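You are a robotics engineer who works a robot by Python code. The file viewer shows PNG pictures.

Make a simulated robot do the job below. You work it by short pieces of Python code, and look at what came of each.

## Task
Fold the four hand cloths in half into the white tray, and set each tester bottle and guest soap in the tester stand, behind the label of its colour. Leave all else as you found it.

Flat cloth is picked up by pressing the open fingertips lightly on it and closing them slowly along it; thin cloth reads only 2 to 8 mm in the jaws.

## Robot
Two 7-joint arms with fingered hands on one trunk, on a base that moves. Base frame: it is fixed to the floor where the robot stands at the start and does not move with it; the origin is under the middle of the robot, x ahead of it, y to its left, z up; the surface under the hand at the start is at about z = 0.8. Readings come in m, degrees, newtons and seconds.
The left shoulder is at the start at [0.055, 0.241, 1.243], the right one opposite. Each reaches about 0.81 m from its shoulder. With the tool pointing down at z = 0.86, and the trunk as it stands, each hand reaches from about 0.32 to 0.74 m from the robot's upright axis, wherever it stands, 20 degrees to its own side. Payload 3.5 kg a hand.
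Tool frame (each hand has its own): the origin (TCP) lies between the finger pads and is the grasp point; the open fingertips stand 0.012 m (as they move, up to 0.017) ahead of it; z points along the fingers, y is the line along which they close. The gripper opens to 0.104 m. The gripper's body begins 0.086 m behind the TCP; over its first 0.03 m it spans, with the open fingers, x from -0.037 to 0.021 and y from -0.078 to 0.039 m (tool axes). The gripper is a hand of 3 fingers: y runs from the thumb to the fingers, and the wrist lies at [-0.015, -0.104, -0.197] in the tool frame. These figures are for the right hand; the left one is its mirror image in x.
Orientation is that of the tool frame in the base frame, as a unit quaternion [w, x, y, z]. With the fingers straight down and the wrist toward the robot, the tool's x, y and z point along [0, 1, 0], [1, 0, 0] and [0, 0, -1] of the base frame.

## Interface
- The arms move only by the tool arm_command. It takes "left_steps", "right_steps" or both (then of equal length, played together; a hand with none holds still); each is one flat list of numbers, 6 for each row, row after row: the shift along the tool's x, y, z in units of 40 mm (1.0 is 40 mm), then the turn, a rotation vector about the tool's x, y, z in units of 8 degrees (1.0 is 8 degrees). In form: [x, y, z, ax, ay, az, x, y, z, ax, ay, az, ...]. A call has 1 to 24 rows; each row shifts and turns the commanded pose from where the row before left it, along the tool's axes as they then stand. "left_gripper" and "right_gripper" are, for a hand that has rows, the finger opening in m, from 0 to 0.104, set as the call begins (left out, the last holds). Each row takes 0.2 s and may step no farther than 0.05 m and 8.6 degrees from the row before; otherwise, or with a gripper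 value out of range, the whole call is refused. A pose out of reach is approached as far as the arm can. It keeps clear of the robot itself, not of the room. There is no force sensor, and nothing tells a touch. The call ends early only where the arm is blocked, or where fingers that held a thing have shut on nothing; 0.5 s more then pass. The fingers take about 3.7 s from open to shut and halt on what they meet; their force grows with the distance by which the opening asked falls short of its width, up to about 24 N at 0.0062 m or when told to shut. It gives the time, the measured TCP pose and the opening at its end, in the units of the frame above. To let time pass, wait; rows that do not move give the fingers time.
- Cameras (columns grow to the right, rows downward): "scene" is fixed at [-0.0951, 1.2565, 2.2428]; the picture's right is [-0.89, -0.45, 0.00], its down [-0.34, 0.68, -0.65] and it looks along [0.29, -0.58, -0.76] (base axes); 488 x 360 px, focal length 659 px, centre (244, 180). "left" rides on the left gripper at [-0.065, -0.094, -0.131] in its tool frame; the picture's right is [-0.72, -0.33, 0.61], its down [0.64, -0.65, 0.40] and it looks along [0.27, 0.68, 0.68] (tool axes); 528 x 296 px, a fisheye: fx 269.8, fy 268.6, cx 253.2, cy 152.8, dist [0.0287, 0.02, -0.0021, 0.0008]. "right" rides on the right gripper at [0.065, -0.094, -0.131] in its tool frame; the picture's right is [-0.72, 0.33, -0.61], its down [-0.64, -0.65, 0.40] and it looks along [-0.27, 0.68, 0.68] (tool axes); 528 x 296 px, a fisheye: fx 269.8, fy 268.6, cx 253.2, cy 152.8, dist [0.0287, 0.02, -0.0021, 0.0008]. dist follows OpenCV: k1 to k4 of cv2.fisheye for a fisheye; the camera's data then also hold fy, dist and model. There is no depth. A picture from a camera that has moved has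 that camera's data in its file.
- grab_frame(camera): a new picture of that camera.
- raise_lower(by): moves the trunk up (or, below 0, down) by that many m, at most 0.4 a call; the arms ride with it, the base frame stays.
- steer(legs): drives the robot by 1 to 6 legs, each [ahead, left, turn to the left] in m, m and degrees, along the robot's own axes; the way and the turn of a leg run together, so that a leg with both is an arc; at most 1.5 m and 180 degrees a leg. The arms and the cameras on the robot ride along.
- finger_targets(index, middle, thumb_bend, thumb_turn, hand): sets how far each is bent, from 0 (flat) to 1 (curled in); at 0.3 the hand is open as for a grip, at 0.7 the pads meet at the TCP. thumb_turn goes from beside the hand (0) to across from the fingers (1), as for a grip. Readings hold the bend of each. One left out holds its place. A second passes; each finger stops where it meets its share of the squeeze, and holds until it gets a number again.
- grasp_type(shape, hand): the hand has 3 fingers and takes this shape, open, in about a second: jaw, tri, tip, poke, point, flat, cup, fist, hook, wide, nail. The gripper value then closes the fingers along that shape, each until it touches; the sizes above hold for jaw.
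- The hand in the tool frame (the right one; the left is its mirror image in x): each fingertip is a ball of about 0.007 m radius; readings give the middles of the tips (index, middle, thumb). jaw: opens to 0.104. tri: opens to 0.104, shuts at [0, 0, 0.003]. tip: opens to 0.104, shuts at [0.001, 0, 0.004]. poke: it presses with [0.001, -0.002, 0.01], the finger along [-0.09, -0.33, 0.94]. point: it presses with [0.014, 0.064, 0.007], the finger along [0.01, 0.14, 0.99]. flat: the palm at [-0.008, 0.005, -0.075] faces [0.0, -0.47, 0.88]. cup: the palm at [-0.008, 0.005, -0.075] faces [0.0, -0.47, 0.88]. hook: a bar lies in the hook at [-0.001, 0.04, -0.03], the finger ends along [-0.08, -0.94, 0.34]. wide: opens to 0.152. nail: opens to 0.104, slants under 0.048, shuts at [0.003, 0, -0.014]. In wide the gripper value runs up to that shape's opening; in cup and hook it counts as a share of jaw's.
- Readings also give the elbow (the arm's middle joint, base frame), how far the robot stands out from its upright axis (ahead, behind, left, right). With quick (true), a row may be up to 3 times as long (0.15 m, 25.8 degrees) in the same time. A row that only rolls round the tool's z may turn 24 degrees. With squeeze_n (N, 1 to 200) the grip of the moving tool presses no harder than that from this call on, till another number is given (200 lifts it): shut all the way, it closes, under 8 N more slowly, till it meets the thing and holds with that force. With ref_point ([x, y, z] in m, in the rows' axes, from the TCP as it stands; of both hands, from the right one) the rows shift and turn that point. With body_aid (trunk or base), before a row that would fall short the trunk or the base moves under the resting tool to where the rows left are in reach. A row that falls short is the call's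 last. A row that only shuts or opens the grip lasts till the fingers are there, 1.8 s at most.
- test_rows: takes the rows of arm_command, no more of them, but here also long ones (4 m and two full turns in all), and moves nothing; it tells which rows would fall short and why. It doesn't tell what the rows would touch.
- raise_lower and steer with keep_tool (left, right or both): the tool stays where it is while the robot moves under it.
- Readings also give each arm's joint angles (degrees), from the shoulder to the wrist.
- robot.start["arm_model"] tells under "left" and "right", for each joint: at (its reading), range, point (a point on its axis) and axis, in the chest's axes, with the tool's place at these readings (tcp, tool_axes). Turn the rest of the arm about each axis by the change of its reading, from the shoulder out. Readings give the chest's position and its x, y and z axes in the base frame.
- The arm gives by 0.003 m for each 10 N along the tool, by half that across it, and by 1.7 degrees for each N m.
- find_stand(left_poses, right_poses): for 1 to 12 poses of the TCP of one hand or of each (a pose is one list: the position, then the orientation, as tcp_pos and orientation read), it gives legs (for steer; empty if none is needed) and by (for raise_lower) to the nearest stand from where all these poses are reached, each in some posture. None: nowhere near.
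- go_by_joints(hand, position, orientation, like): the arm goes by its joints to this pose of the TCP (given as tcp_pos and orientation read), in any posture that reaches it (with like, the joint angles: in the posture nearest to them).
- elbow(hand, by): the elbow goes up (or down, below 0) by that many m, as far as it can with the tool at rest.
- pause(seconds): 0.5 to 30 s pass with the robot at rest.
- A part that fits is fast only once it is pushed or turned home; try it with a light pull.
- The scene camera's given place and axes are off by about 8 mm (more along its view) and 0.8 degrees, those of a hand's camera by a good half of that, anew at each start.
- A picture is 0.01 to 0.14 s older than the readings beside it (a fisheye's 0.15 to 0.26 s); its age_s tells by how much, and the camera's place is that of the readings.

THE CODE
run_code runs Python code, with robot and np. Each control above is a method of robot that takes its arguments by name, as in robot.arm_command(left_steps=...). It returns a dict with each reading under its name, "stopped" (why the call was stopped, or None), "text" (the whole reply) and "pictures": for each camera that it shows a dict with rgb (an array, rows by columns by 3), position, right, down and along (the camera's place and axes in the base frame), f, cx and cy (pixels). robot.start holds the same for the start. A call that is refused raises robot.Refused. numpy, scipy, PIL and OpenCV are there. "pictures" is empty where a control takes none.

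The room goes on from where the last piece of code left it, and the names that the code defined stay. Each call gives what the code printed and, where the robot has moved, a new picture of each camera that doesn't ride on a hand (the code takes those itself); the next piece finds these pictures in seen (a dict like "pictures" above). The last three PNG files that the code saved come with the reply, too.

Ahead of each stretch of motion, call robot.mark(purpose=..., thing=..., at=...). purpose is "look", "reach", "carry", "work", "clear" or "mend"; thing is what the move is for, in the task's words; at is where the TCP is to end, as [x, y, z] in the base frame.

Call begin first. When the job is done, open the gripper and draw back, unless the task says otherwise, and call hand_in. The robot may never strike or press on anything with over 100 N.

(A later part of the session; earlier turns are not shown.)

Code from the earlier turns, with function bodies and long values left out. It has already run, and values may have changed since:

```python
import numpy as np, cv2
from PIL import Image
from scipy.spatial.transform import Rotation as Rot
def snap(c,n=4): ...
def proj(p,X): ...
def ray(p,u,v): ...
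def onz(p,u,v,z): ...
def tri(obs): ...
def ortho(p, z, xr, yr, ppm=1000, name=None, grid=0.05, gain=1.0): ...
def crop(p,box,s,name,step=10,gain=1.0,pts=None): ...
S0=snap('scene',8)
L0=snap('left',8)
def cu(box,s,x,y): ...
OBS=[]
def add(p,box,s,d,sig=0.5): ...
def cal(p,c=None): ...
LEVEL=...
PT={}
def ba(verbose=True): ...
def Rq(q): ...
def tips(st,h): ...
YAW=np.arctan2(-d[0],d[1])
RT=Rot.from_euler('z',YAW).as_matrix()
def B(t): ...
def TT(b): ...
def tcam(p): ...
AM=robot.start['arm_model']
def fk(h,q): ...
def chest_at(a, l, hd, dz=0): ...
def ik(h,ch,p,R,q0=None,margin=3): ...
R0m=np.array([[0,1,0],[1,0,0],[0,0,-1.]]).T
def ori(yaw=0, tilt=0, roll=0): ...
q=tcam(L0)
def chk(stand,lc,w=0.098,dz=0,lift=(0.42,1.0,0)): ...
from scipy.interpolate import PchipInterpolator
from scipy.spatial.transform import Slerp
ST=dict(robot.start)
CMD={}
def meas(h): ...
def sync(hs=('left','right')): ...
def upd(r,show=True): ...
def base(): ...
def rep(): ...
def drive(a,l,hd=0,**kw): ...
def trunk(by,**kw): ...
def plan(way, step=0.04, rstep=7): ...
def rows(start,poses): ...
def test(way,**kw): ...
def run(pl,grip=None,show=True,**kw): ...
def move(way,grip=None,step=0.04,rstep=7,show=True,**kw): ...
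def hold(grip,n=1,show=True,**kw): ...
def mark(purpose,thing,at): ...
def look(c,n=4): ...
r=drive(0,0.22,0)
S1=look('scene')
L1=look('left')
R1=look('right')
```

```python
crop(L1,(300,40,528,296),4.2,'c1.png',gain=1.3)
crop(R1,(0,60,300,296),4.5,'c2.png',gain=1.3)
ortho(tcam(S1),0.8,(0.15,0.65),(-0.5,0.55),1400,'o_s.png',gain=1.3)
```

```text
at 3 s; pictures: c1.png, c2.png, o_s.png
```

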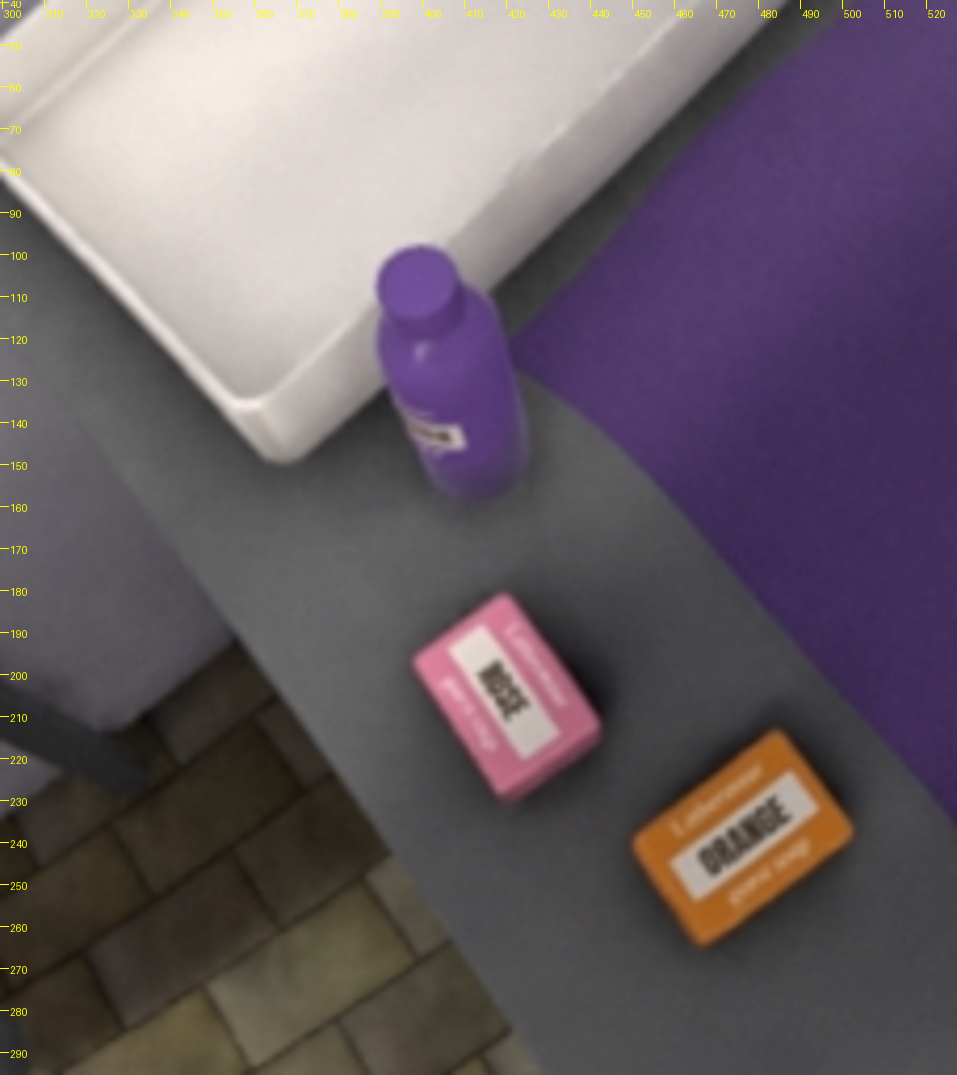

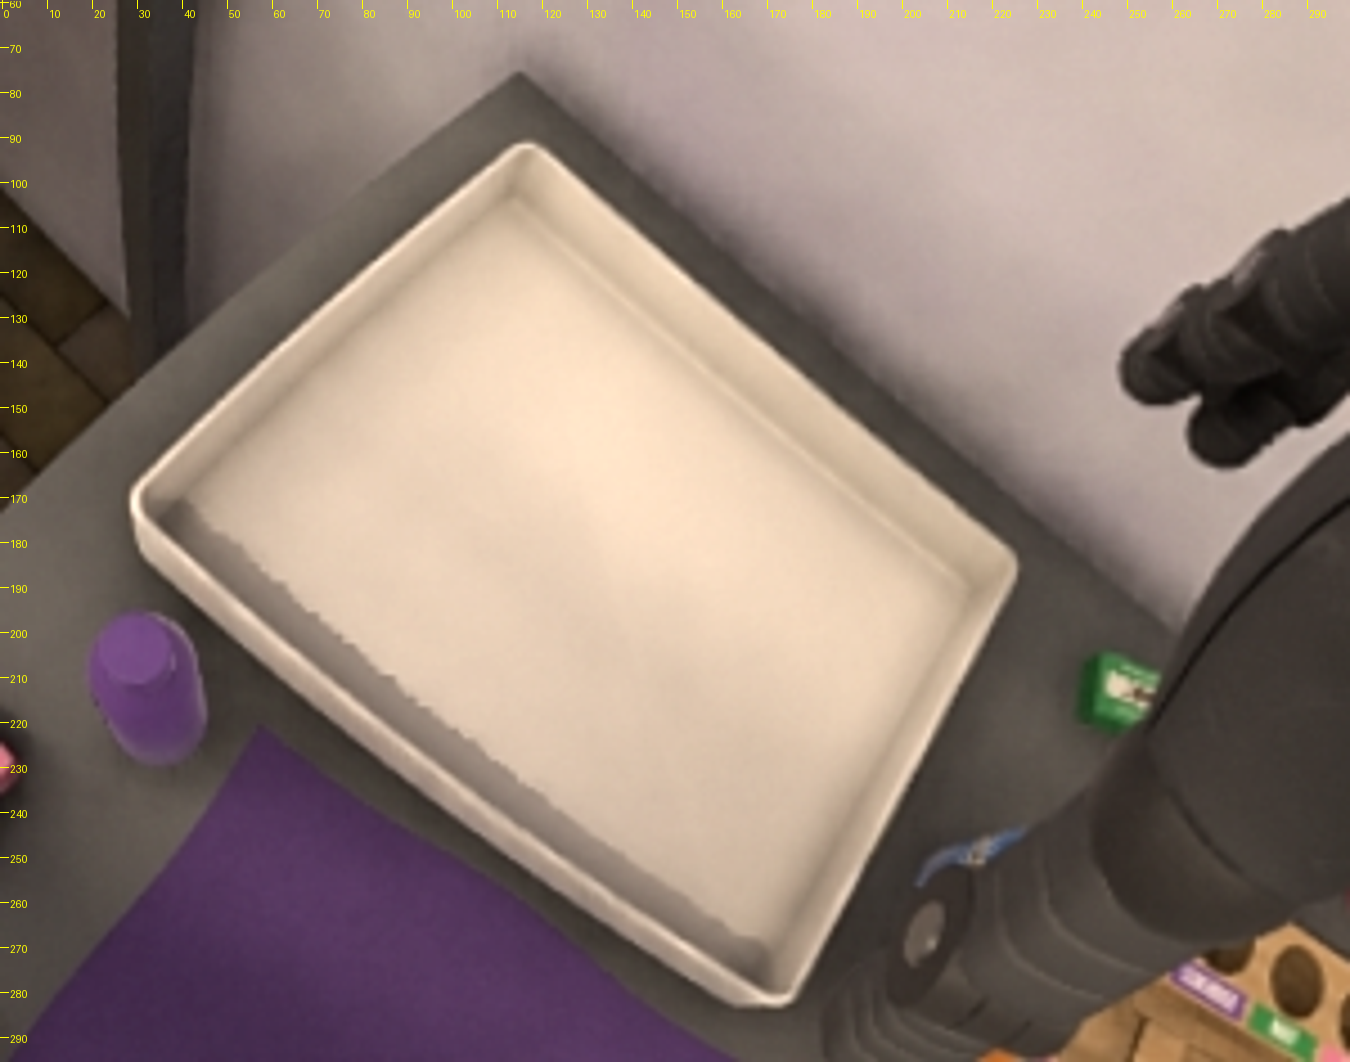

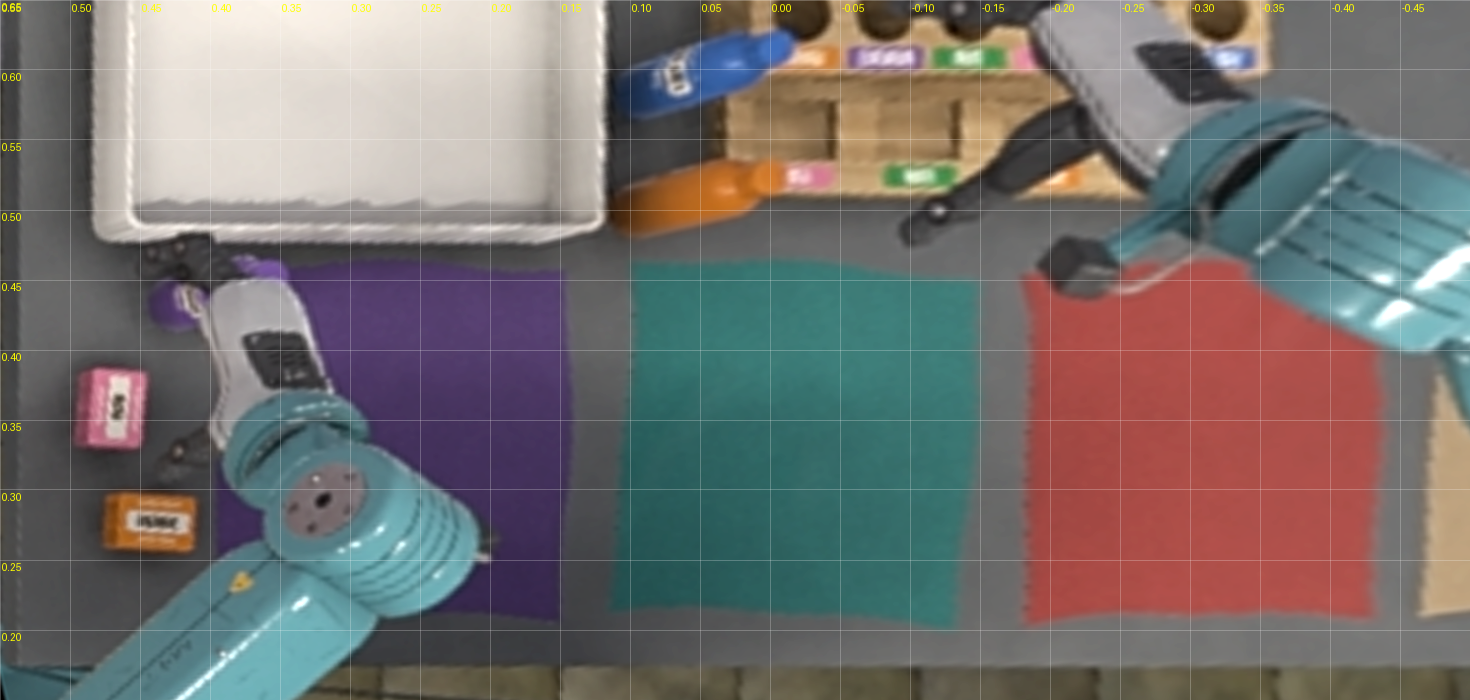

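```python
add(L1,(300,40),4.2,dict(capV=(417,282),soapP=(503,692),soapO=(744,837)))
add(R1,(0,60),4.5,dict(capV=(136,648),h3=(1296,983),lbV=(1208,987),lbG=(1283,1031)))
add(S0,(95,170),5.5,dict(capV=(748,534),soapP=(892,776),soapO=(1086,759)),0.4)
LEVEL[3].append('capV'); LEVEL.append(['soapG','soapP','soapO'])
ba(False)
for n in ['capV','capO','soapP','soapO','soapG','tealTL','purTR','h1','h6']: print(n,TT(PT[n]).round(4))
way={'left':[([0.345,0.40,0.96],ori(-4)),([0.3335,0.365,0.86],ori())],'right':[([0.37,0.175,0.99],ori(-4)),([0.333,0.169,0.86],ori())]}
test(way)
```

```text
rms 0.34575676479670076 []
scene [-0.9  7.2  3.6] [-0.11 -0.11 -0.16]
left [ 2.4 -1.9  1.4] [-0.2  -0.05  0.42]
right [5.5 1.1 3.5] [ 0.06  0.35 -0.11]
capV [0.432  0.4277 0.9145]
capO [0.4987 0.0991 0.9147]
soapP [0.3558 0.4779 0.8223]
soapO [0.2751 0.4498 0.8222]
soapG [0.7328 0.0499 0.8222]
tealTL [0.4627 0.0992 0.8   ]
purTR [0.4568 0.1465 0.8   ]
h1 [0.6294 0.0116 0.8391]
h6 [ 0.6299 -0.278   0.8393]
11 rows: left hand would fall short: row 1, 2, 3, 4, 5 (row 1: joint 4 at its end (1 is at the shoulder); short by 0.006 m and 0.0 degrees; another posture of the arm reaches the last pose; with body_aid the robot looks for a place from which the rows are in reach)
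left fingertips at the last pose, as now bent (base frame): [[0.294, 0.443, 0.857], [0.291, 0.459, 0.856], [0.179, 0.42, 0.858]]
right fingertips at the last pose, as now bent (base frame): [[0.337, 0.264, 0.857], [0.342, 0.248, 0.856], [0.225, 0.23, 0.858]]
at 3 s; pictures: scene
```

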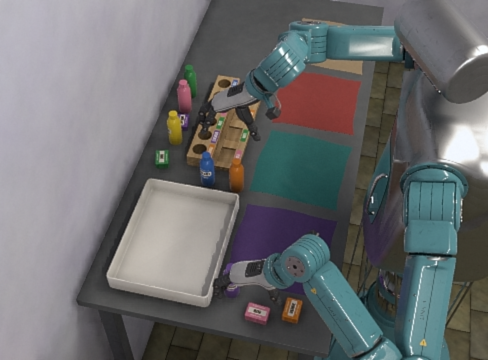

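```python
way={'left':[([0.378,0.47,0.995],ori(-8)),([0.355,0.378,0.925],ori(-2)),([0.3335,0.365,0.86],ori())],
     'right':[([0.42,0.215,1.07],ori(-8)),([0.36,0.175,0.94],ori(-2)),([0.333,0.169,0.86],ori())]}
r=test(way)
if 'short' not in r['text']:
    mark('reach','purple hand cloth',[0.3335,0.365,0.815])
    move(way,grip={'left':0.055,'right':0.055})
    print(ST['left_fingertips'],ST['right_fingertips'])
    L2=look('left'); R2=look('right')
    crop(L2,(0,0,528,296),2.4,'c1.png',gain=1.3,step=20); crop(R2,(0,0,528,296),2.4,'c2.png',gain=1.3,step=20)
```

```text
11 rows: every row is in reach
left fingertips at the last pose, as now bent (base frame): [[0.294, 0.443, 0.857], [0.291, 0.459, 0.856], [0.179, 0.42, 0.858]]
right fingertips at the last pose, as now bent (base frame): [[0.337, 0.264, 0.857], [0.342, 0.247, 0.856], [0.225, 0.23, 0.858]]
t 6.1 base [-0.005  0.22   0.062] chest z 1.2943
  left [0.3329 0.3656 0.8599] err mm [-0.6  0.6 -0.1] deg [-0.1  0.2 -0. ] w 0.0541 q [0.2, 29.0, -41.6, 127.1, -9.0, -79.4, 50.4]
  right [0.3325 0.1694 0.86  ] err mm [-0.5  0.4  0. ] deg [-0.2 -0.1 -0. ] w 0.0548 q [65.6, 20.8, -114.8, 118.5, 14.0, -89.7, 113.6]
[[-0.0054, 0.0354, 0.0042], [0.0104, 0.0338, 0.0032], [-0.0006, -0.0348, 0.0023]] [[0.0067, 0.0344, 0.0043], [-0.011, 0.0344, 0.0033], [0.0004, -0.035, 0.0032]]
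at 6 s; pictures: scene, c1.png, c2.png
```

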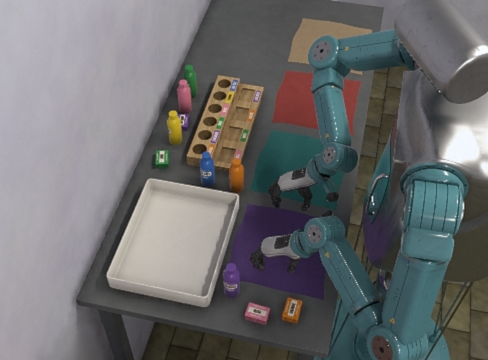

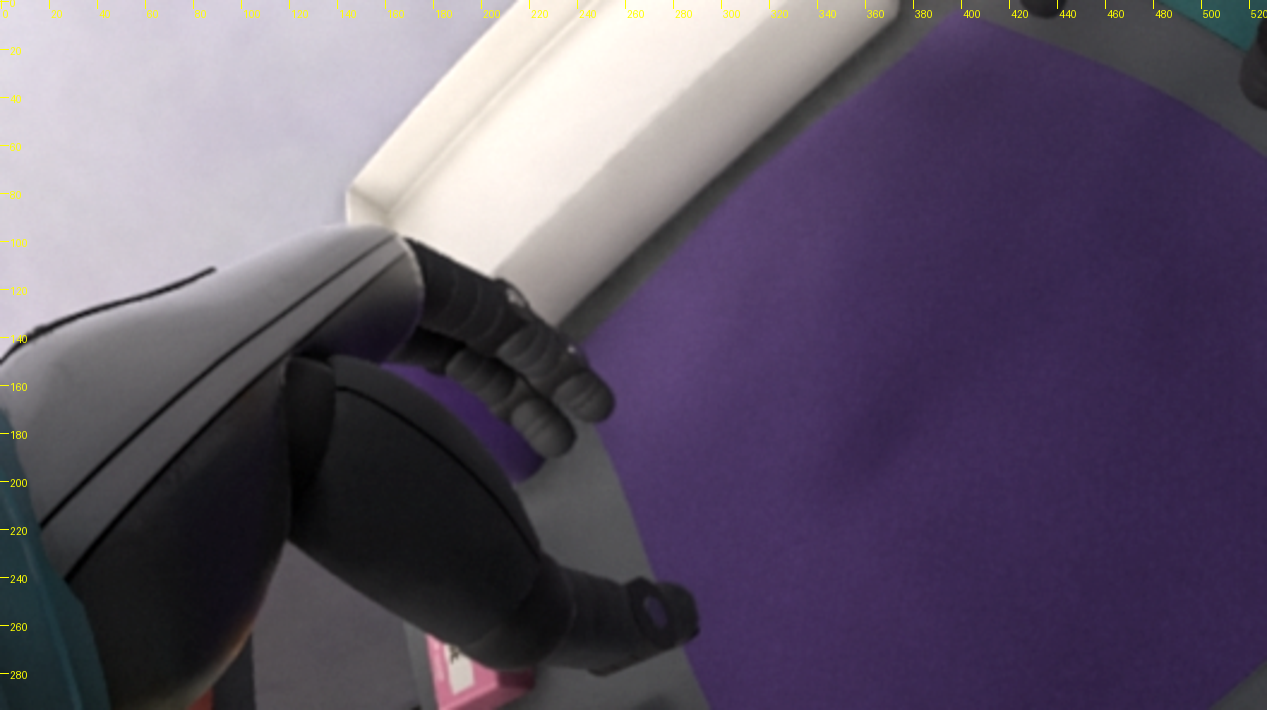

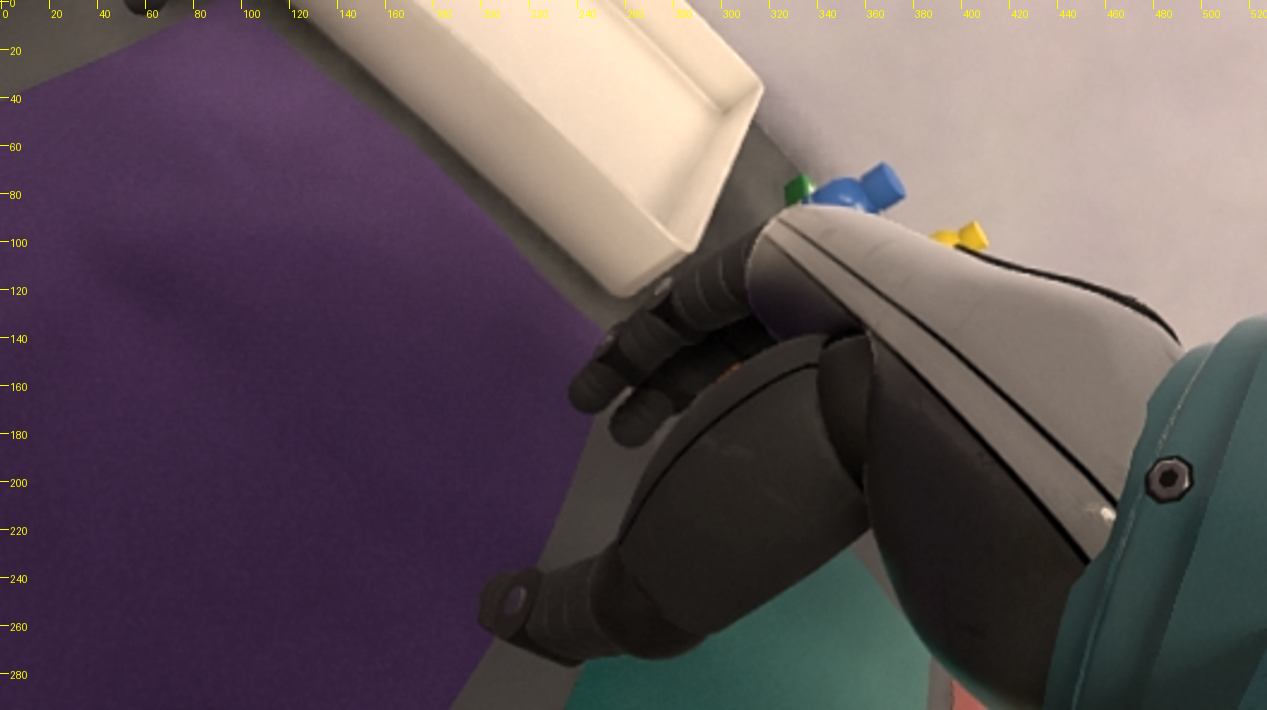

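```python
a=ortho(tcam(L2),0.8,(0.18,0.5),(0.1,0.44),2000,None,gain=1.5,grid=0.02)
b=ortho(tcam(R2),0.8,(0.18,0.5),(0.1,0.44),2000,None,gain=1.5,grid=0.02)
Image.fromarray(np.hstack([np.array(a),np.array(b)])).save('o_l.png')
print(r['text'])
```

```text
every row is in reach
left fingertips at the last pose, as now bent (base frame): [[0.294, 0.443, 0.857], [0.291, 0.459, 0.856], [0.179, 0.42, 0.858]]
right fingertips at the last pose, as now bent (base frame): [[0.337, 0.264, 0.857], [0.342, 0.247, 0.856], [0.225, 0.23, 0.858]]
at 6 s; pictures: o_l.png
```

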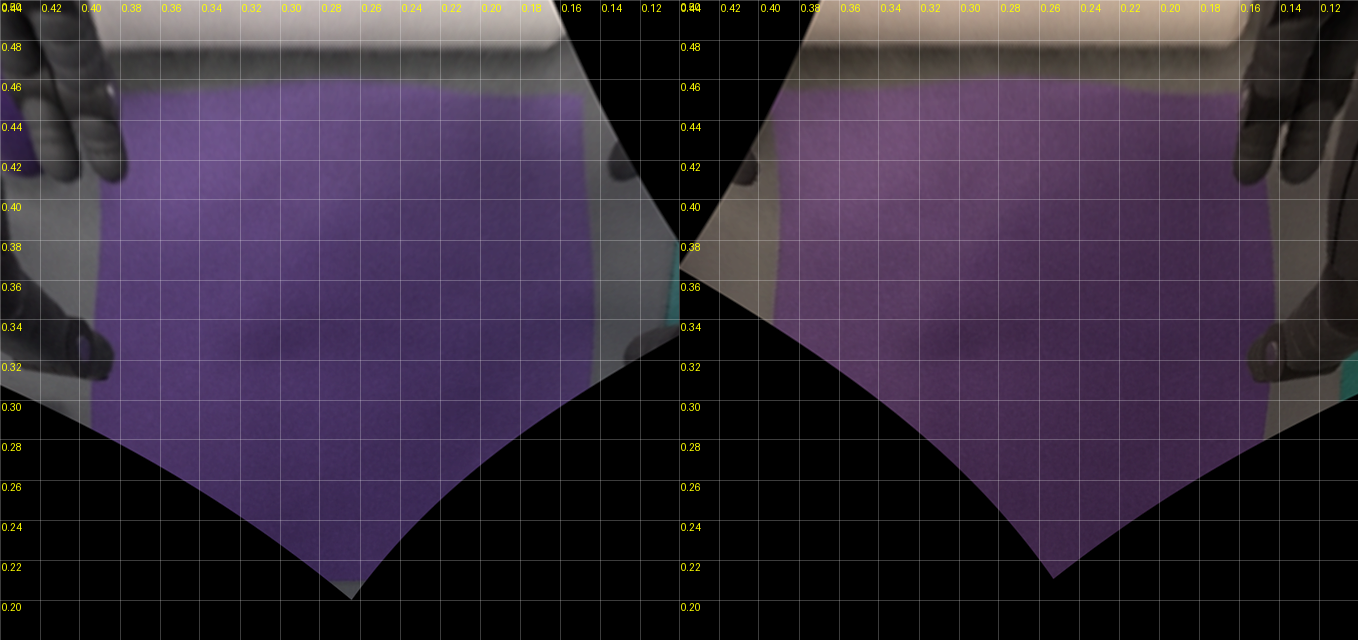

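```python
def addo(p,z,d,sig=0.6):
    # points read from an ortho view (table frame) at height z
    for k,(a,l) in d.items(): OBS.append((p,k,tuple(proj(tcam(p),[a,l,z])),sig))
addo(L2,0.8,dict(purTR=(0.452,0.149)))
ba(False); print(TT(PT['purTR']))
move({'left':[([0.332,0.365,0.822],ori()),([0.332,0.365,0.809],ori(),0.007)],'right':[([0.331,0.170,0.822],ori()),([0.331,0.170,0.809],ori(),0.007)]},step=0.025)
print(ST['left_fingertips'],ST['right_fingertips'])
```

```text
rms 0.3900838654304927 []
scene [-0.3  5.8  0.8] [-0.17 -0.14 -0.18]
left [ 2.1 -2.5  1.4] [-0.36  0.02  0.45]
right [5.9 1.1 5. ] [ 0.04  0.29 -0.16]
[0.45716035 0.14601375 0.7965797 ]
t 7.6 base [-0.005  0.22   0.062] chest z 1.2945
  left [0.3322 0.3654 0.8124] err mm [0.2 0.4 3.4] deg [ 0.1 -0.2  0.1] w 0.0544 q [-1.8, 27.9, -42.7, 118.1, -13.0, -70.2, 53.0]
  right [0.331  0.1714 0.8122] err mm [0.  1.4 3.2] deg [-0.1 -0.2 -0. ] w 0.0548 q [61.2, 18.7, -117.8, 109.7, 9.5, -84.1, 115.5]
[[-0.0063, 0.0338, 0.0033], [0.0112, 0.0339, 0.0042], [0.0007, -0.0355, 0.0033]] [[0.0067, 0.0344, 0.0043], [-0.011, 0.0338, 0.0041], [-0.0002, -0.0365, 0.0029]]
at 8 s; pictures: scene
```

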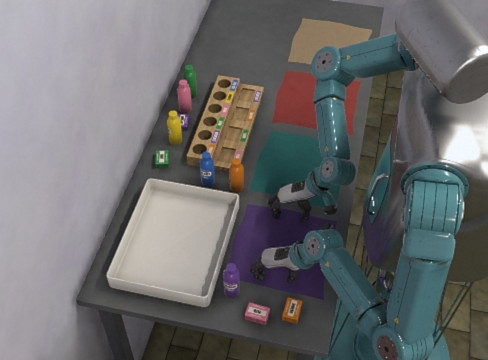

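```python
mark('work','purple hand cloth',[0.332,0.365,0.81])
pl={h:[(CMD[h][0]+[0,0,0.001],CMD[h][1])]*10 for h in ['left','right']}
run(pl,grip={'left':0,'right':0})
print(ST['left_fingertips'],ST['right_fingertips'])
def views(name='c1.png',s=1.4,gain=1.4):
    L=look('left',2); R=look('right',2)
    a=crop(L,(0,0,528,296),s,None,gain=gain,step=0); b=crop(R,(0,0,528,296),s,None,gain=gain,step=0)
    Image.fromarray(np.hstack([np.array(a),np.array(b)])).save(name); return L,R
L3,R3=views()
S=look('scene'); crop(S,(200,150,360,320),5,'c2.png',gain=1.5,step=0)
```

```text
t 12.3 base [-0.005  0.22   0.062] chest z 1.2944
  left [0.3327 0.3653 0.8124] err mm [0.7 0.3 2.4] deg [-0.  -0.3 -0. ] w 0.0084 q [-1.8, 27.9, -42.7, 118.1, -13.0, -70.1, 53.0]
  right [0.3317 0.1713 0.8129] err mm [0.7 1.3 2.9] deg [ 0.1 -0.2 -0. ] w 0.0073 q [61.2, 19.0, -117.7, 109.9, 9.4, -84.0, 115.5]
[[-0.011, 0.0103, 0.0034], [0.0112, 0.0121, 0.0009], [-0.0021, 0.0001, -0.0012]] [[0.0041, 0.0077, 0.0042], [-0.0118, 0.0133, 0.0026], [-0.0017, -0.0007, -0.0001]]
at 13 s; pictures: scene, c1.png, c2.png
```

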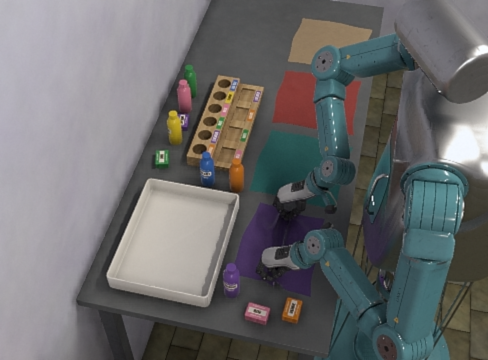

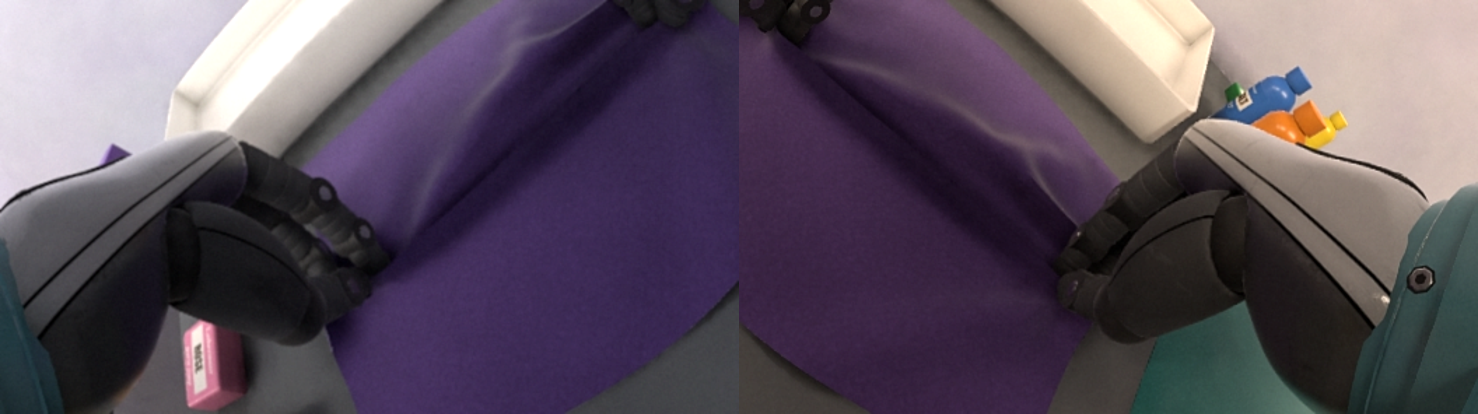

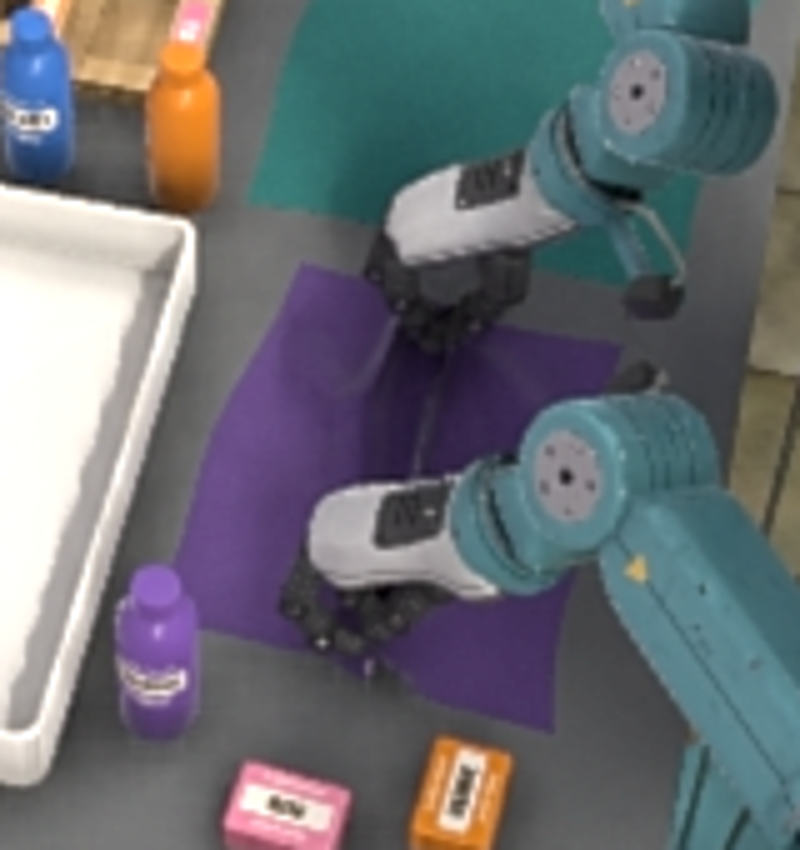

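```python
def ortho3(ps,z,xr,yr,ppm,name,gain=1.5,grid=0.02):
    Image.fromarray(np.hstack([np.array(ortho(tcam(p),z,xr,yr,ppm,None,gain=gain,grid=grid)) for p in ps])).save(name)
ortho3([S,L3,R3],0.8,(0.18,0.5),(0.11,0.43),1500,'o_l.png',gain=1.8)
```

```text
at 13 s; pictures: o_l.png
```

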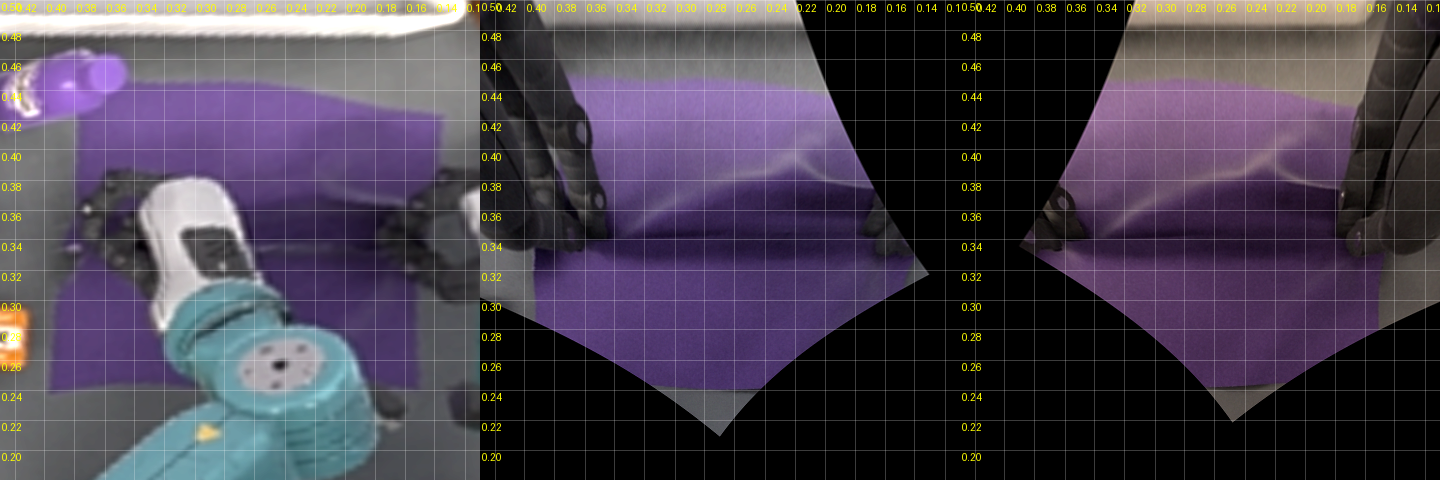

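```python
def both(pts,lc0=None,w=0.0975):
    # pts: (a, l centre, z, tilt[, step])
    return {h:[([q[0],q[1]+s*w,q[2]],ori(0,q[3]))+tuple(q[4:]) for q in pts] for h,s in [('left',1),('right',-1)]}
way=both([(0.335,0.2675,0.835,0,0.013),(0.352,0.265,0.915,0,0.028),(0.415,0.262,0.995,0,0.03)])
r=test(way)
if 'short' not in r['text']:
    mark('carry','purple hand cloth',[0.58,0.418,0.83])
    move(way)
    L4,R4=views(); S=look('scene'); crop(S,(160,110,360,320),4.5,'c2.png',gain=1.5,step=0)
```

```text
9 rows: every row is in reach
left fingertips at the last pose, as now bent (base frame): [[0.326, 0.44, 0.992], [0.326, 0.462, 0.993], [0.32, 0.45, 0.996]]
right fingertips at the last pose, as now bent (base frame): [[0.37, 0.266, 0.991], [0.379, 0.252, 0.992], [0.363, 0.257, 0.995]]
t 15.0 base [-0.005  0.22   0.062] chest z 1.2941
  left [0.4141 0.3573 0.995 ] err mm [-0.9 -2.2  0. ] deg [-0.1  0.1 -0.2] w 0.0039 q [23.6, 19.3, -33.5, 130.0, 6.0, -104.7, 39.3]
  right [0.4139 0.1681 0.9962] err mm [-1.1  3.6  1.2] deg [0.3 0.1 0.3] w 0.0065 q [83.1, 25.7, -99.7, 122.0, 37.4, -88.9, 100.4]
at 16 s; pictures: scene, c1.png, c2.png
```

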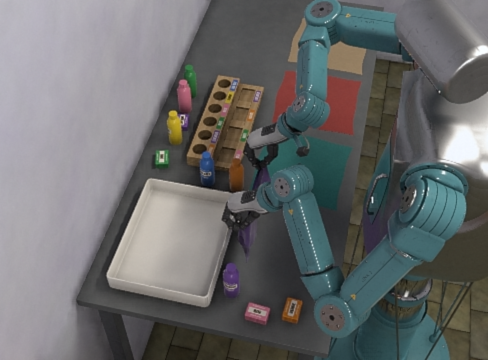

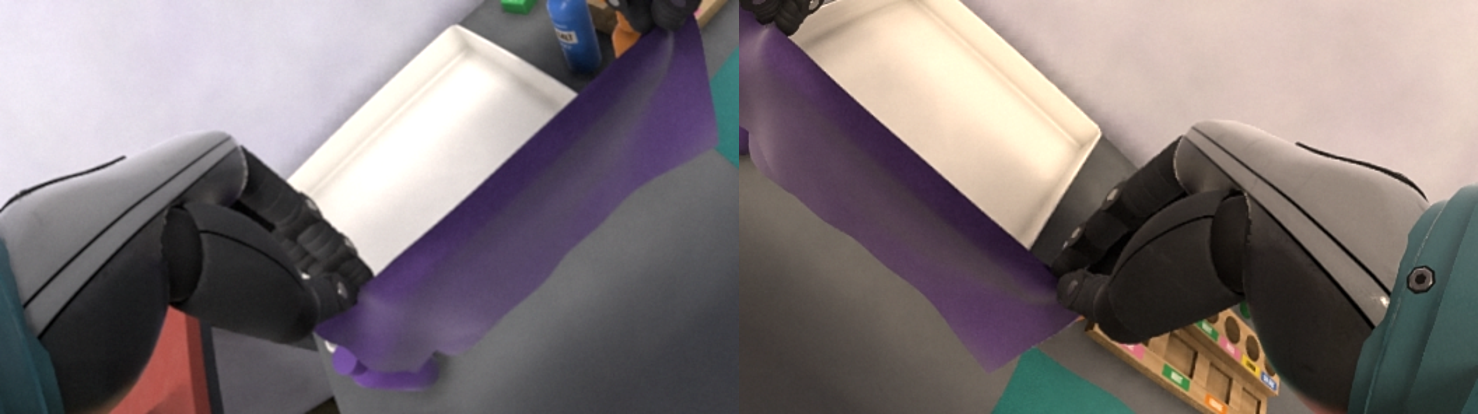

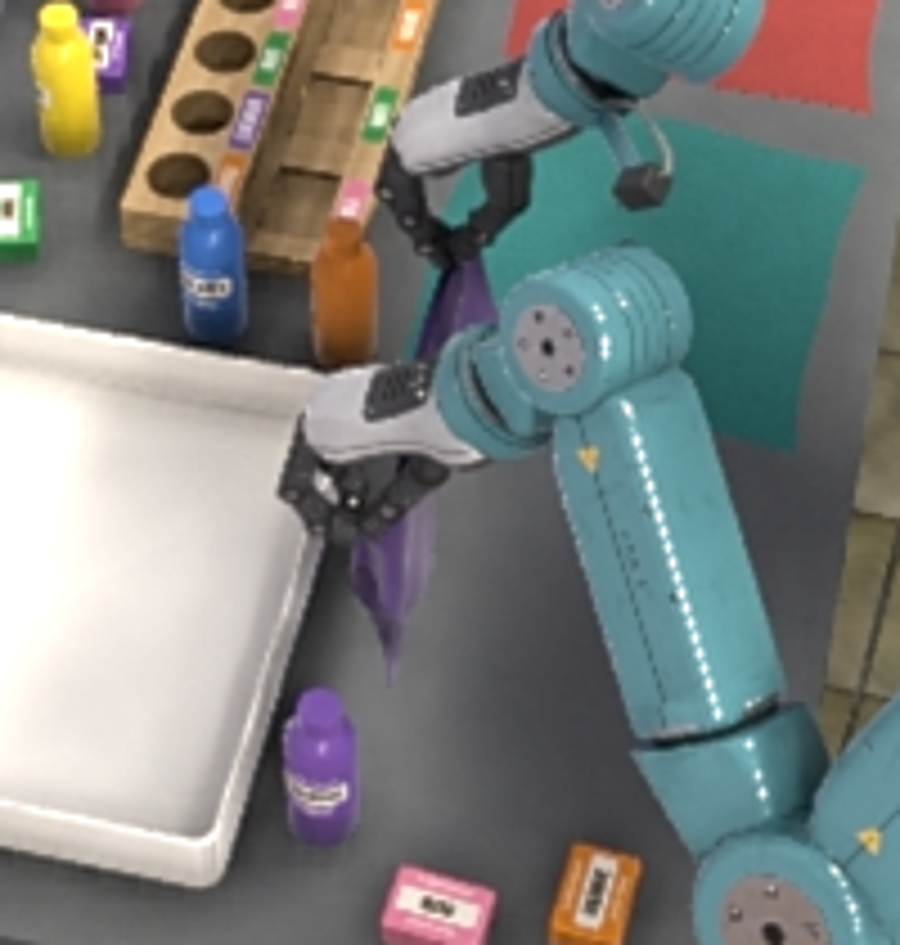

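```python
way=both([(0.50,0.27,1.005,6),(0.62,0.315,0.985,15),(0.70,0.32,0.945,20,0.03),(0.675,0.32,0.912,22,0.018),(0.622,0.32,0.866,22,0.022),(0.578,0.32,0.830,22,0.02)],w=0.0945)
r=test(way)
if 'short' not in r['text']:
    move(way)
    L4,R4=views(); S=look('scene'); crop(S,(90,130,300,320),4.5,'c2.png',gain=1.2,step=0)
```

```text
20 rows: every row is in reach
left fingertips at the last pose, as now bent (base frame): [[0.469, 0.539, 0.829], [0.474, 0.556, 0.832], [0.462, 0.548, 0.832]]
right fingertips at the last pose, as now bent (base frame): [[0.514, 0.365, 0.829], [0.522, 0.35, 0.832], [0.506, 0.356, 0.83]]
t 20.8 base [-0.005  0.22   0.062] chest z 1.294
  left [0.5777 0.414  0.8298] err mm [-0.3 -0.5 -0.2] deg [-0.4  0.1 -0.1] w 0.0037 q [19.5, 14.9, -26.9, 78.9, -14.3, -34.9, 41.6]
  right [0.5777 0.2279 0.8312] err mm [-0.3  2.4  1.2] deg [0.2 0.  0.1] w 0.004 q [56.7, 1.8, -97.5, 57.8, -7.6, -56.7, 101.7]
at 21 s; pictures: scene, c1.png, c2.png
```

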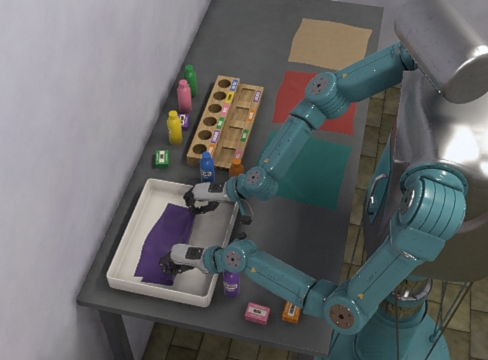

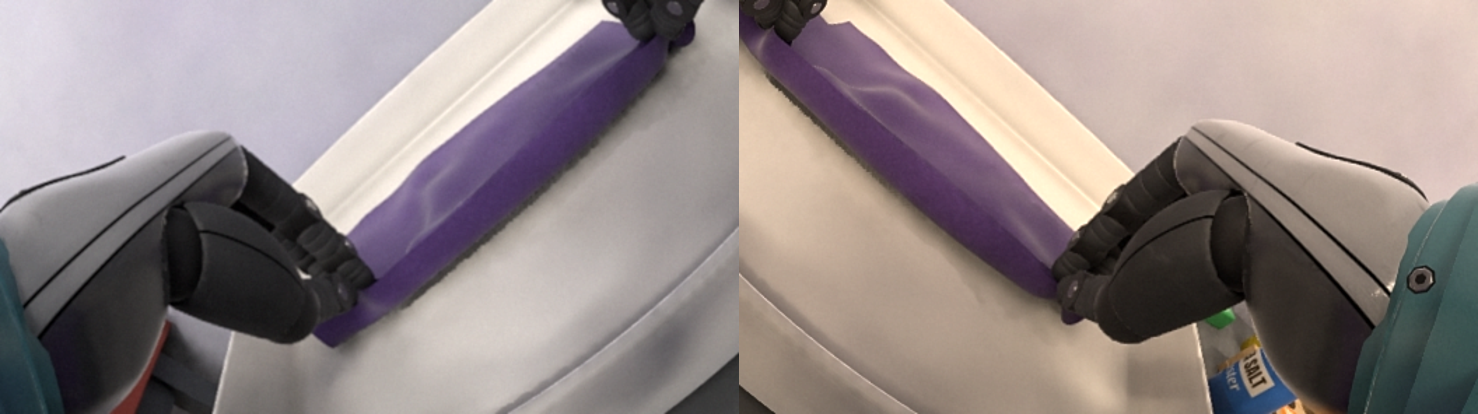

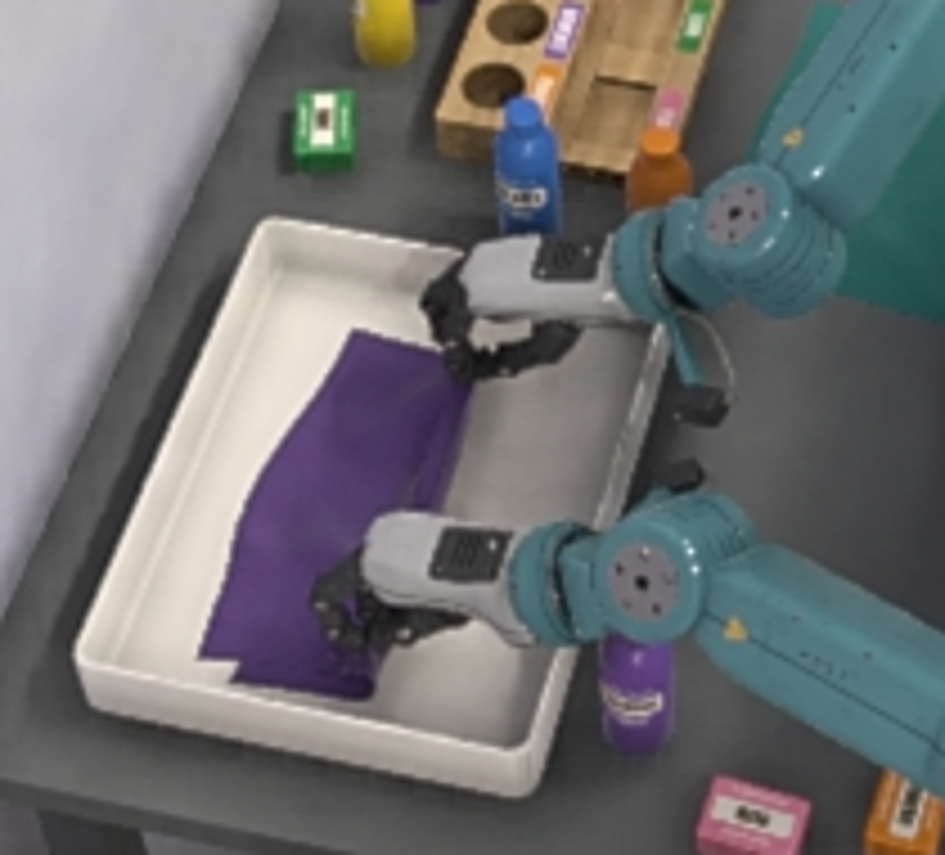

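```python
mark('clear','purple hand cloth',[0.45,0.39,0.96])
way=both([(0.576,0.32,0.831,22,0.0005),(0.57,0.32,0.86,20,0.012),(0.535,0.315,0.93,12,0.03),(0.45,0.28,0.965,3)],w=0.0955)
pl=plan(way); print(len(pl['left']))
run(pl,grip={'left':0.055,'right':0.055})
L4,R4=views(); S=look('scene'); crop(S,(90,130,300,320),4.5,'c2.png',gain=1.2,step=0)
ortho3([S,L4,R4],0.808,(0.46,0.76),(0.15,0.49),1400,'o_l.png',gain=1.2)
```

```text
14
t 25.2 base [-0.005  0.22   0.062] chest z 1.2941
  left [0.4497 0.3764 0.9649] err mm [-0.3  0.9 -0.1] deg [-0.   0.2  0.1] w 0.0563 q [20.4, 20.3, -30.1, 122.6, 4.4, -92.4, 35.8]
  right [0.4492 0.1855 0.9655] err mm [-0.8  1.   0.5] deg [ 0.2 -0.   0.2] w 0.0555 q [66.2, 22.5, -87.1, 111.9, 23.4, -90.1, 87.2]
at 25 s; pictures: scene, c1.png, c2.png, o_l.png
```

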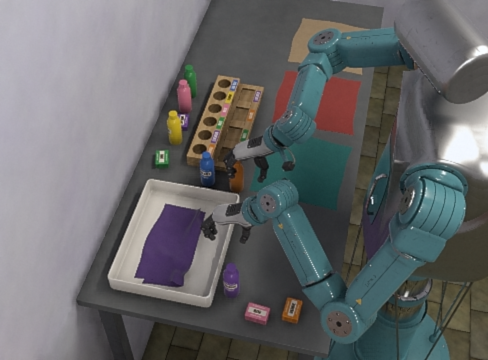

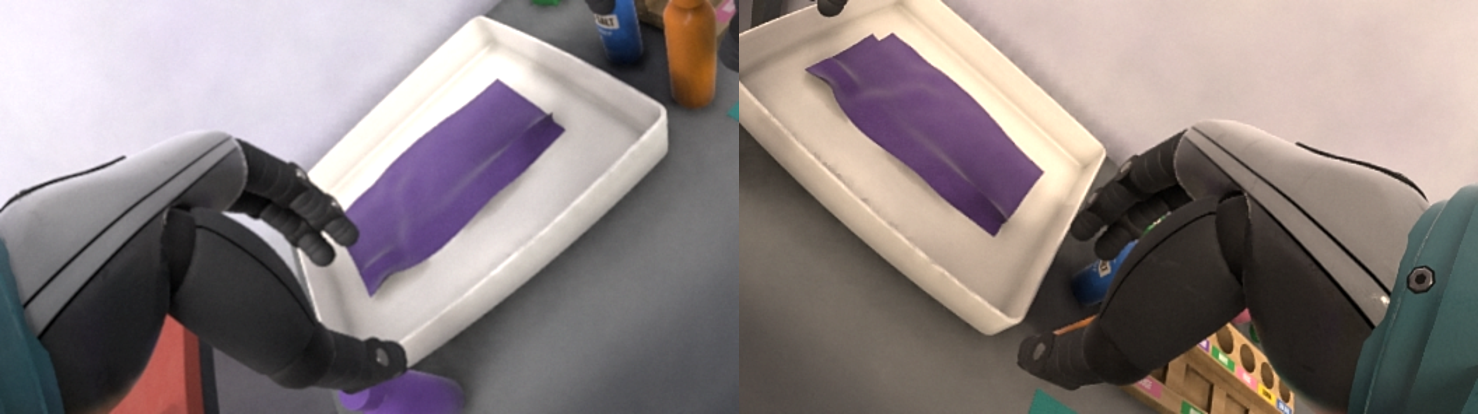

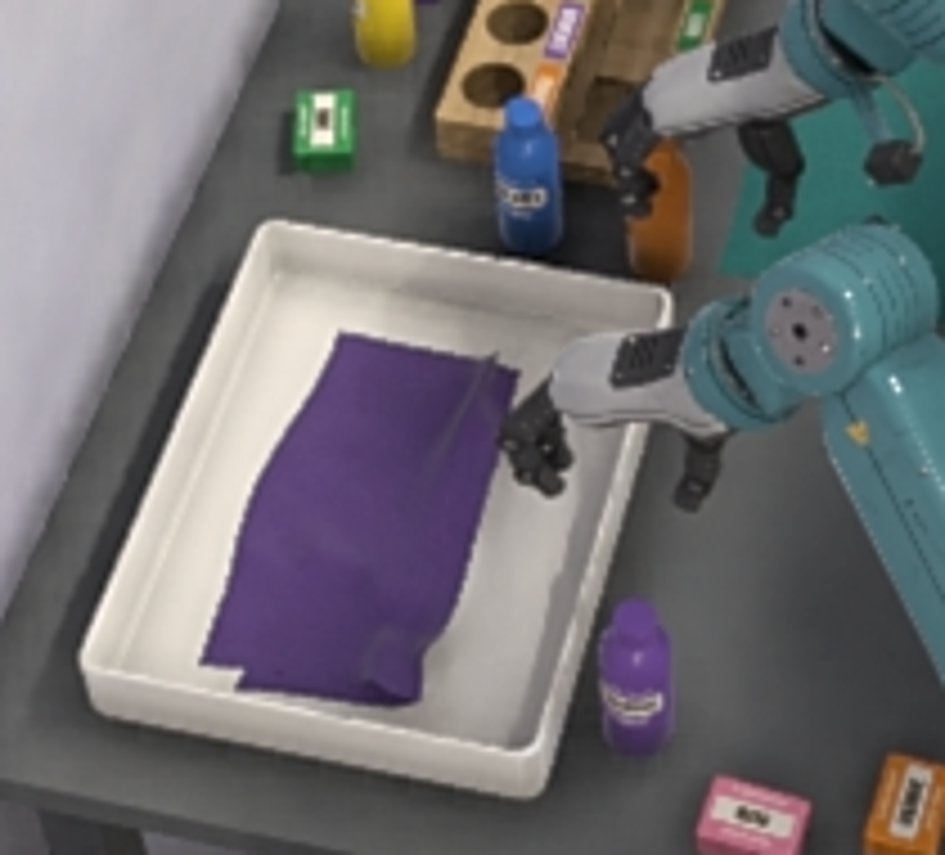

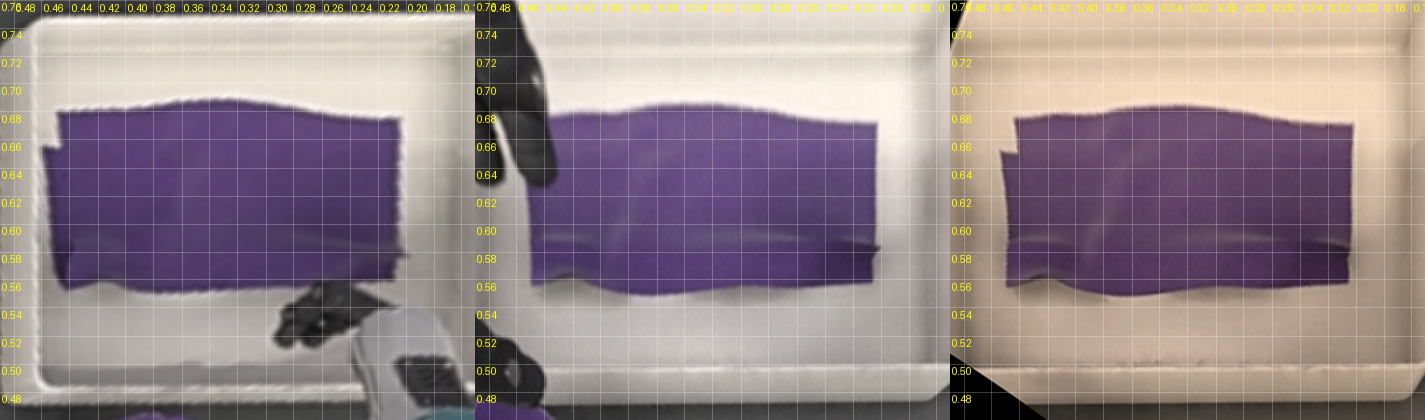

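```python
ortho3([S1,S],0.85,(0.44,0.78),(0.12,0.52),1750,'o_l.png',gain=1.0)
crop(R4,(0,0,300,296),3.5,'c1.png',gain=1.3,step=0)
crop(L4,(200,0,528,296),3.5,'c2.png',gain=1.3,step=0)
```

```text
at 25 s; pictures: o_l.png, c1.png, c2.png
```

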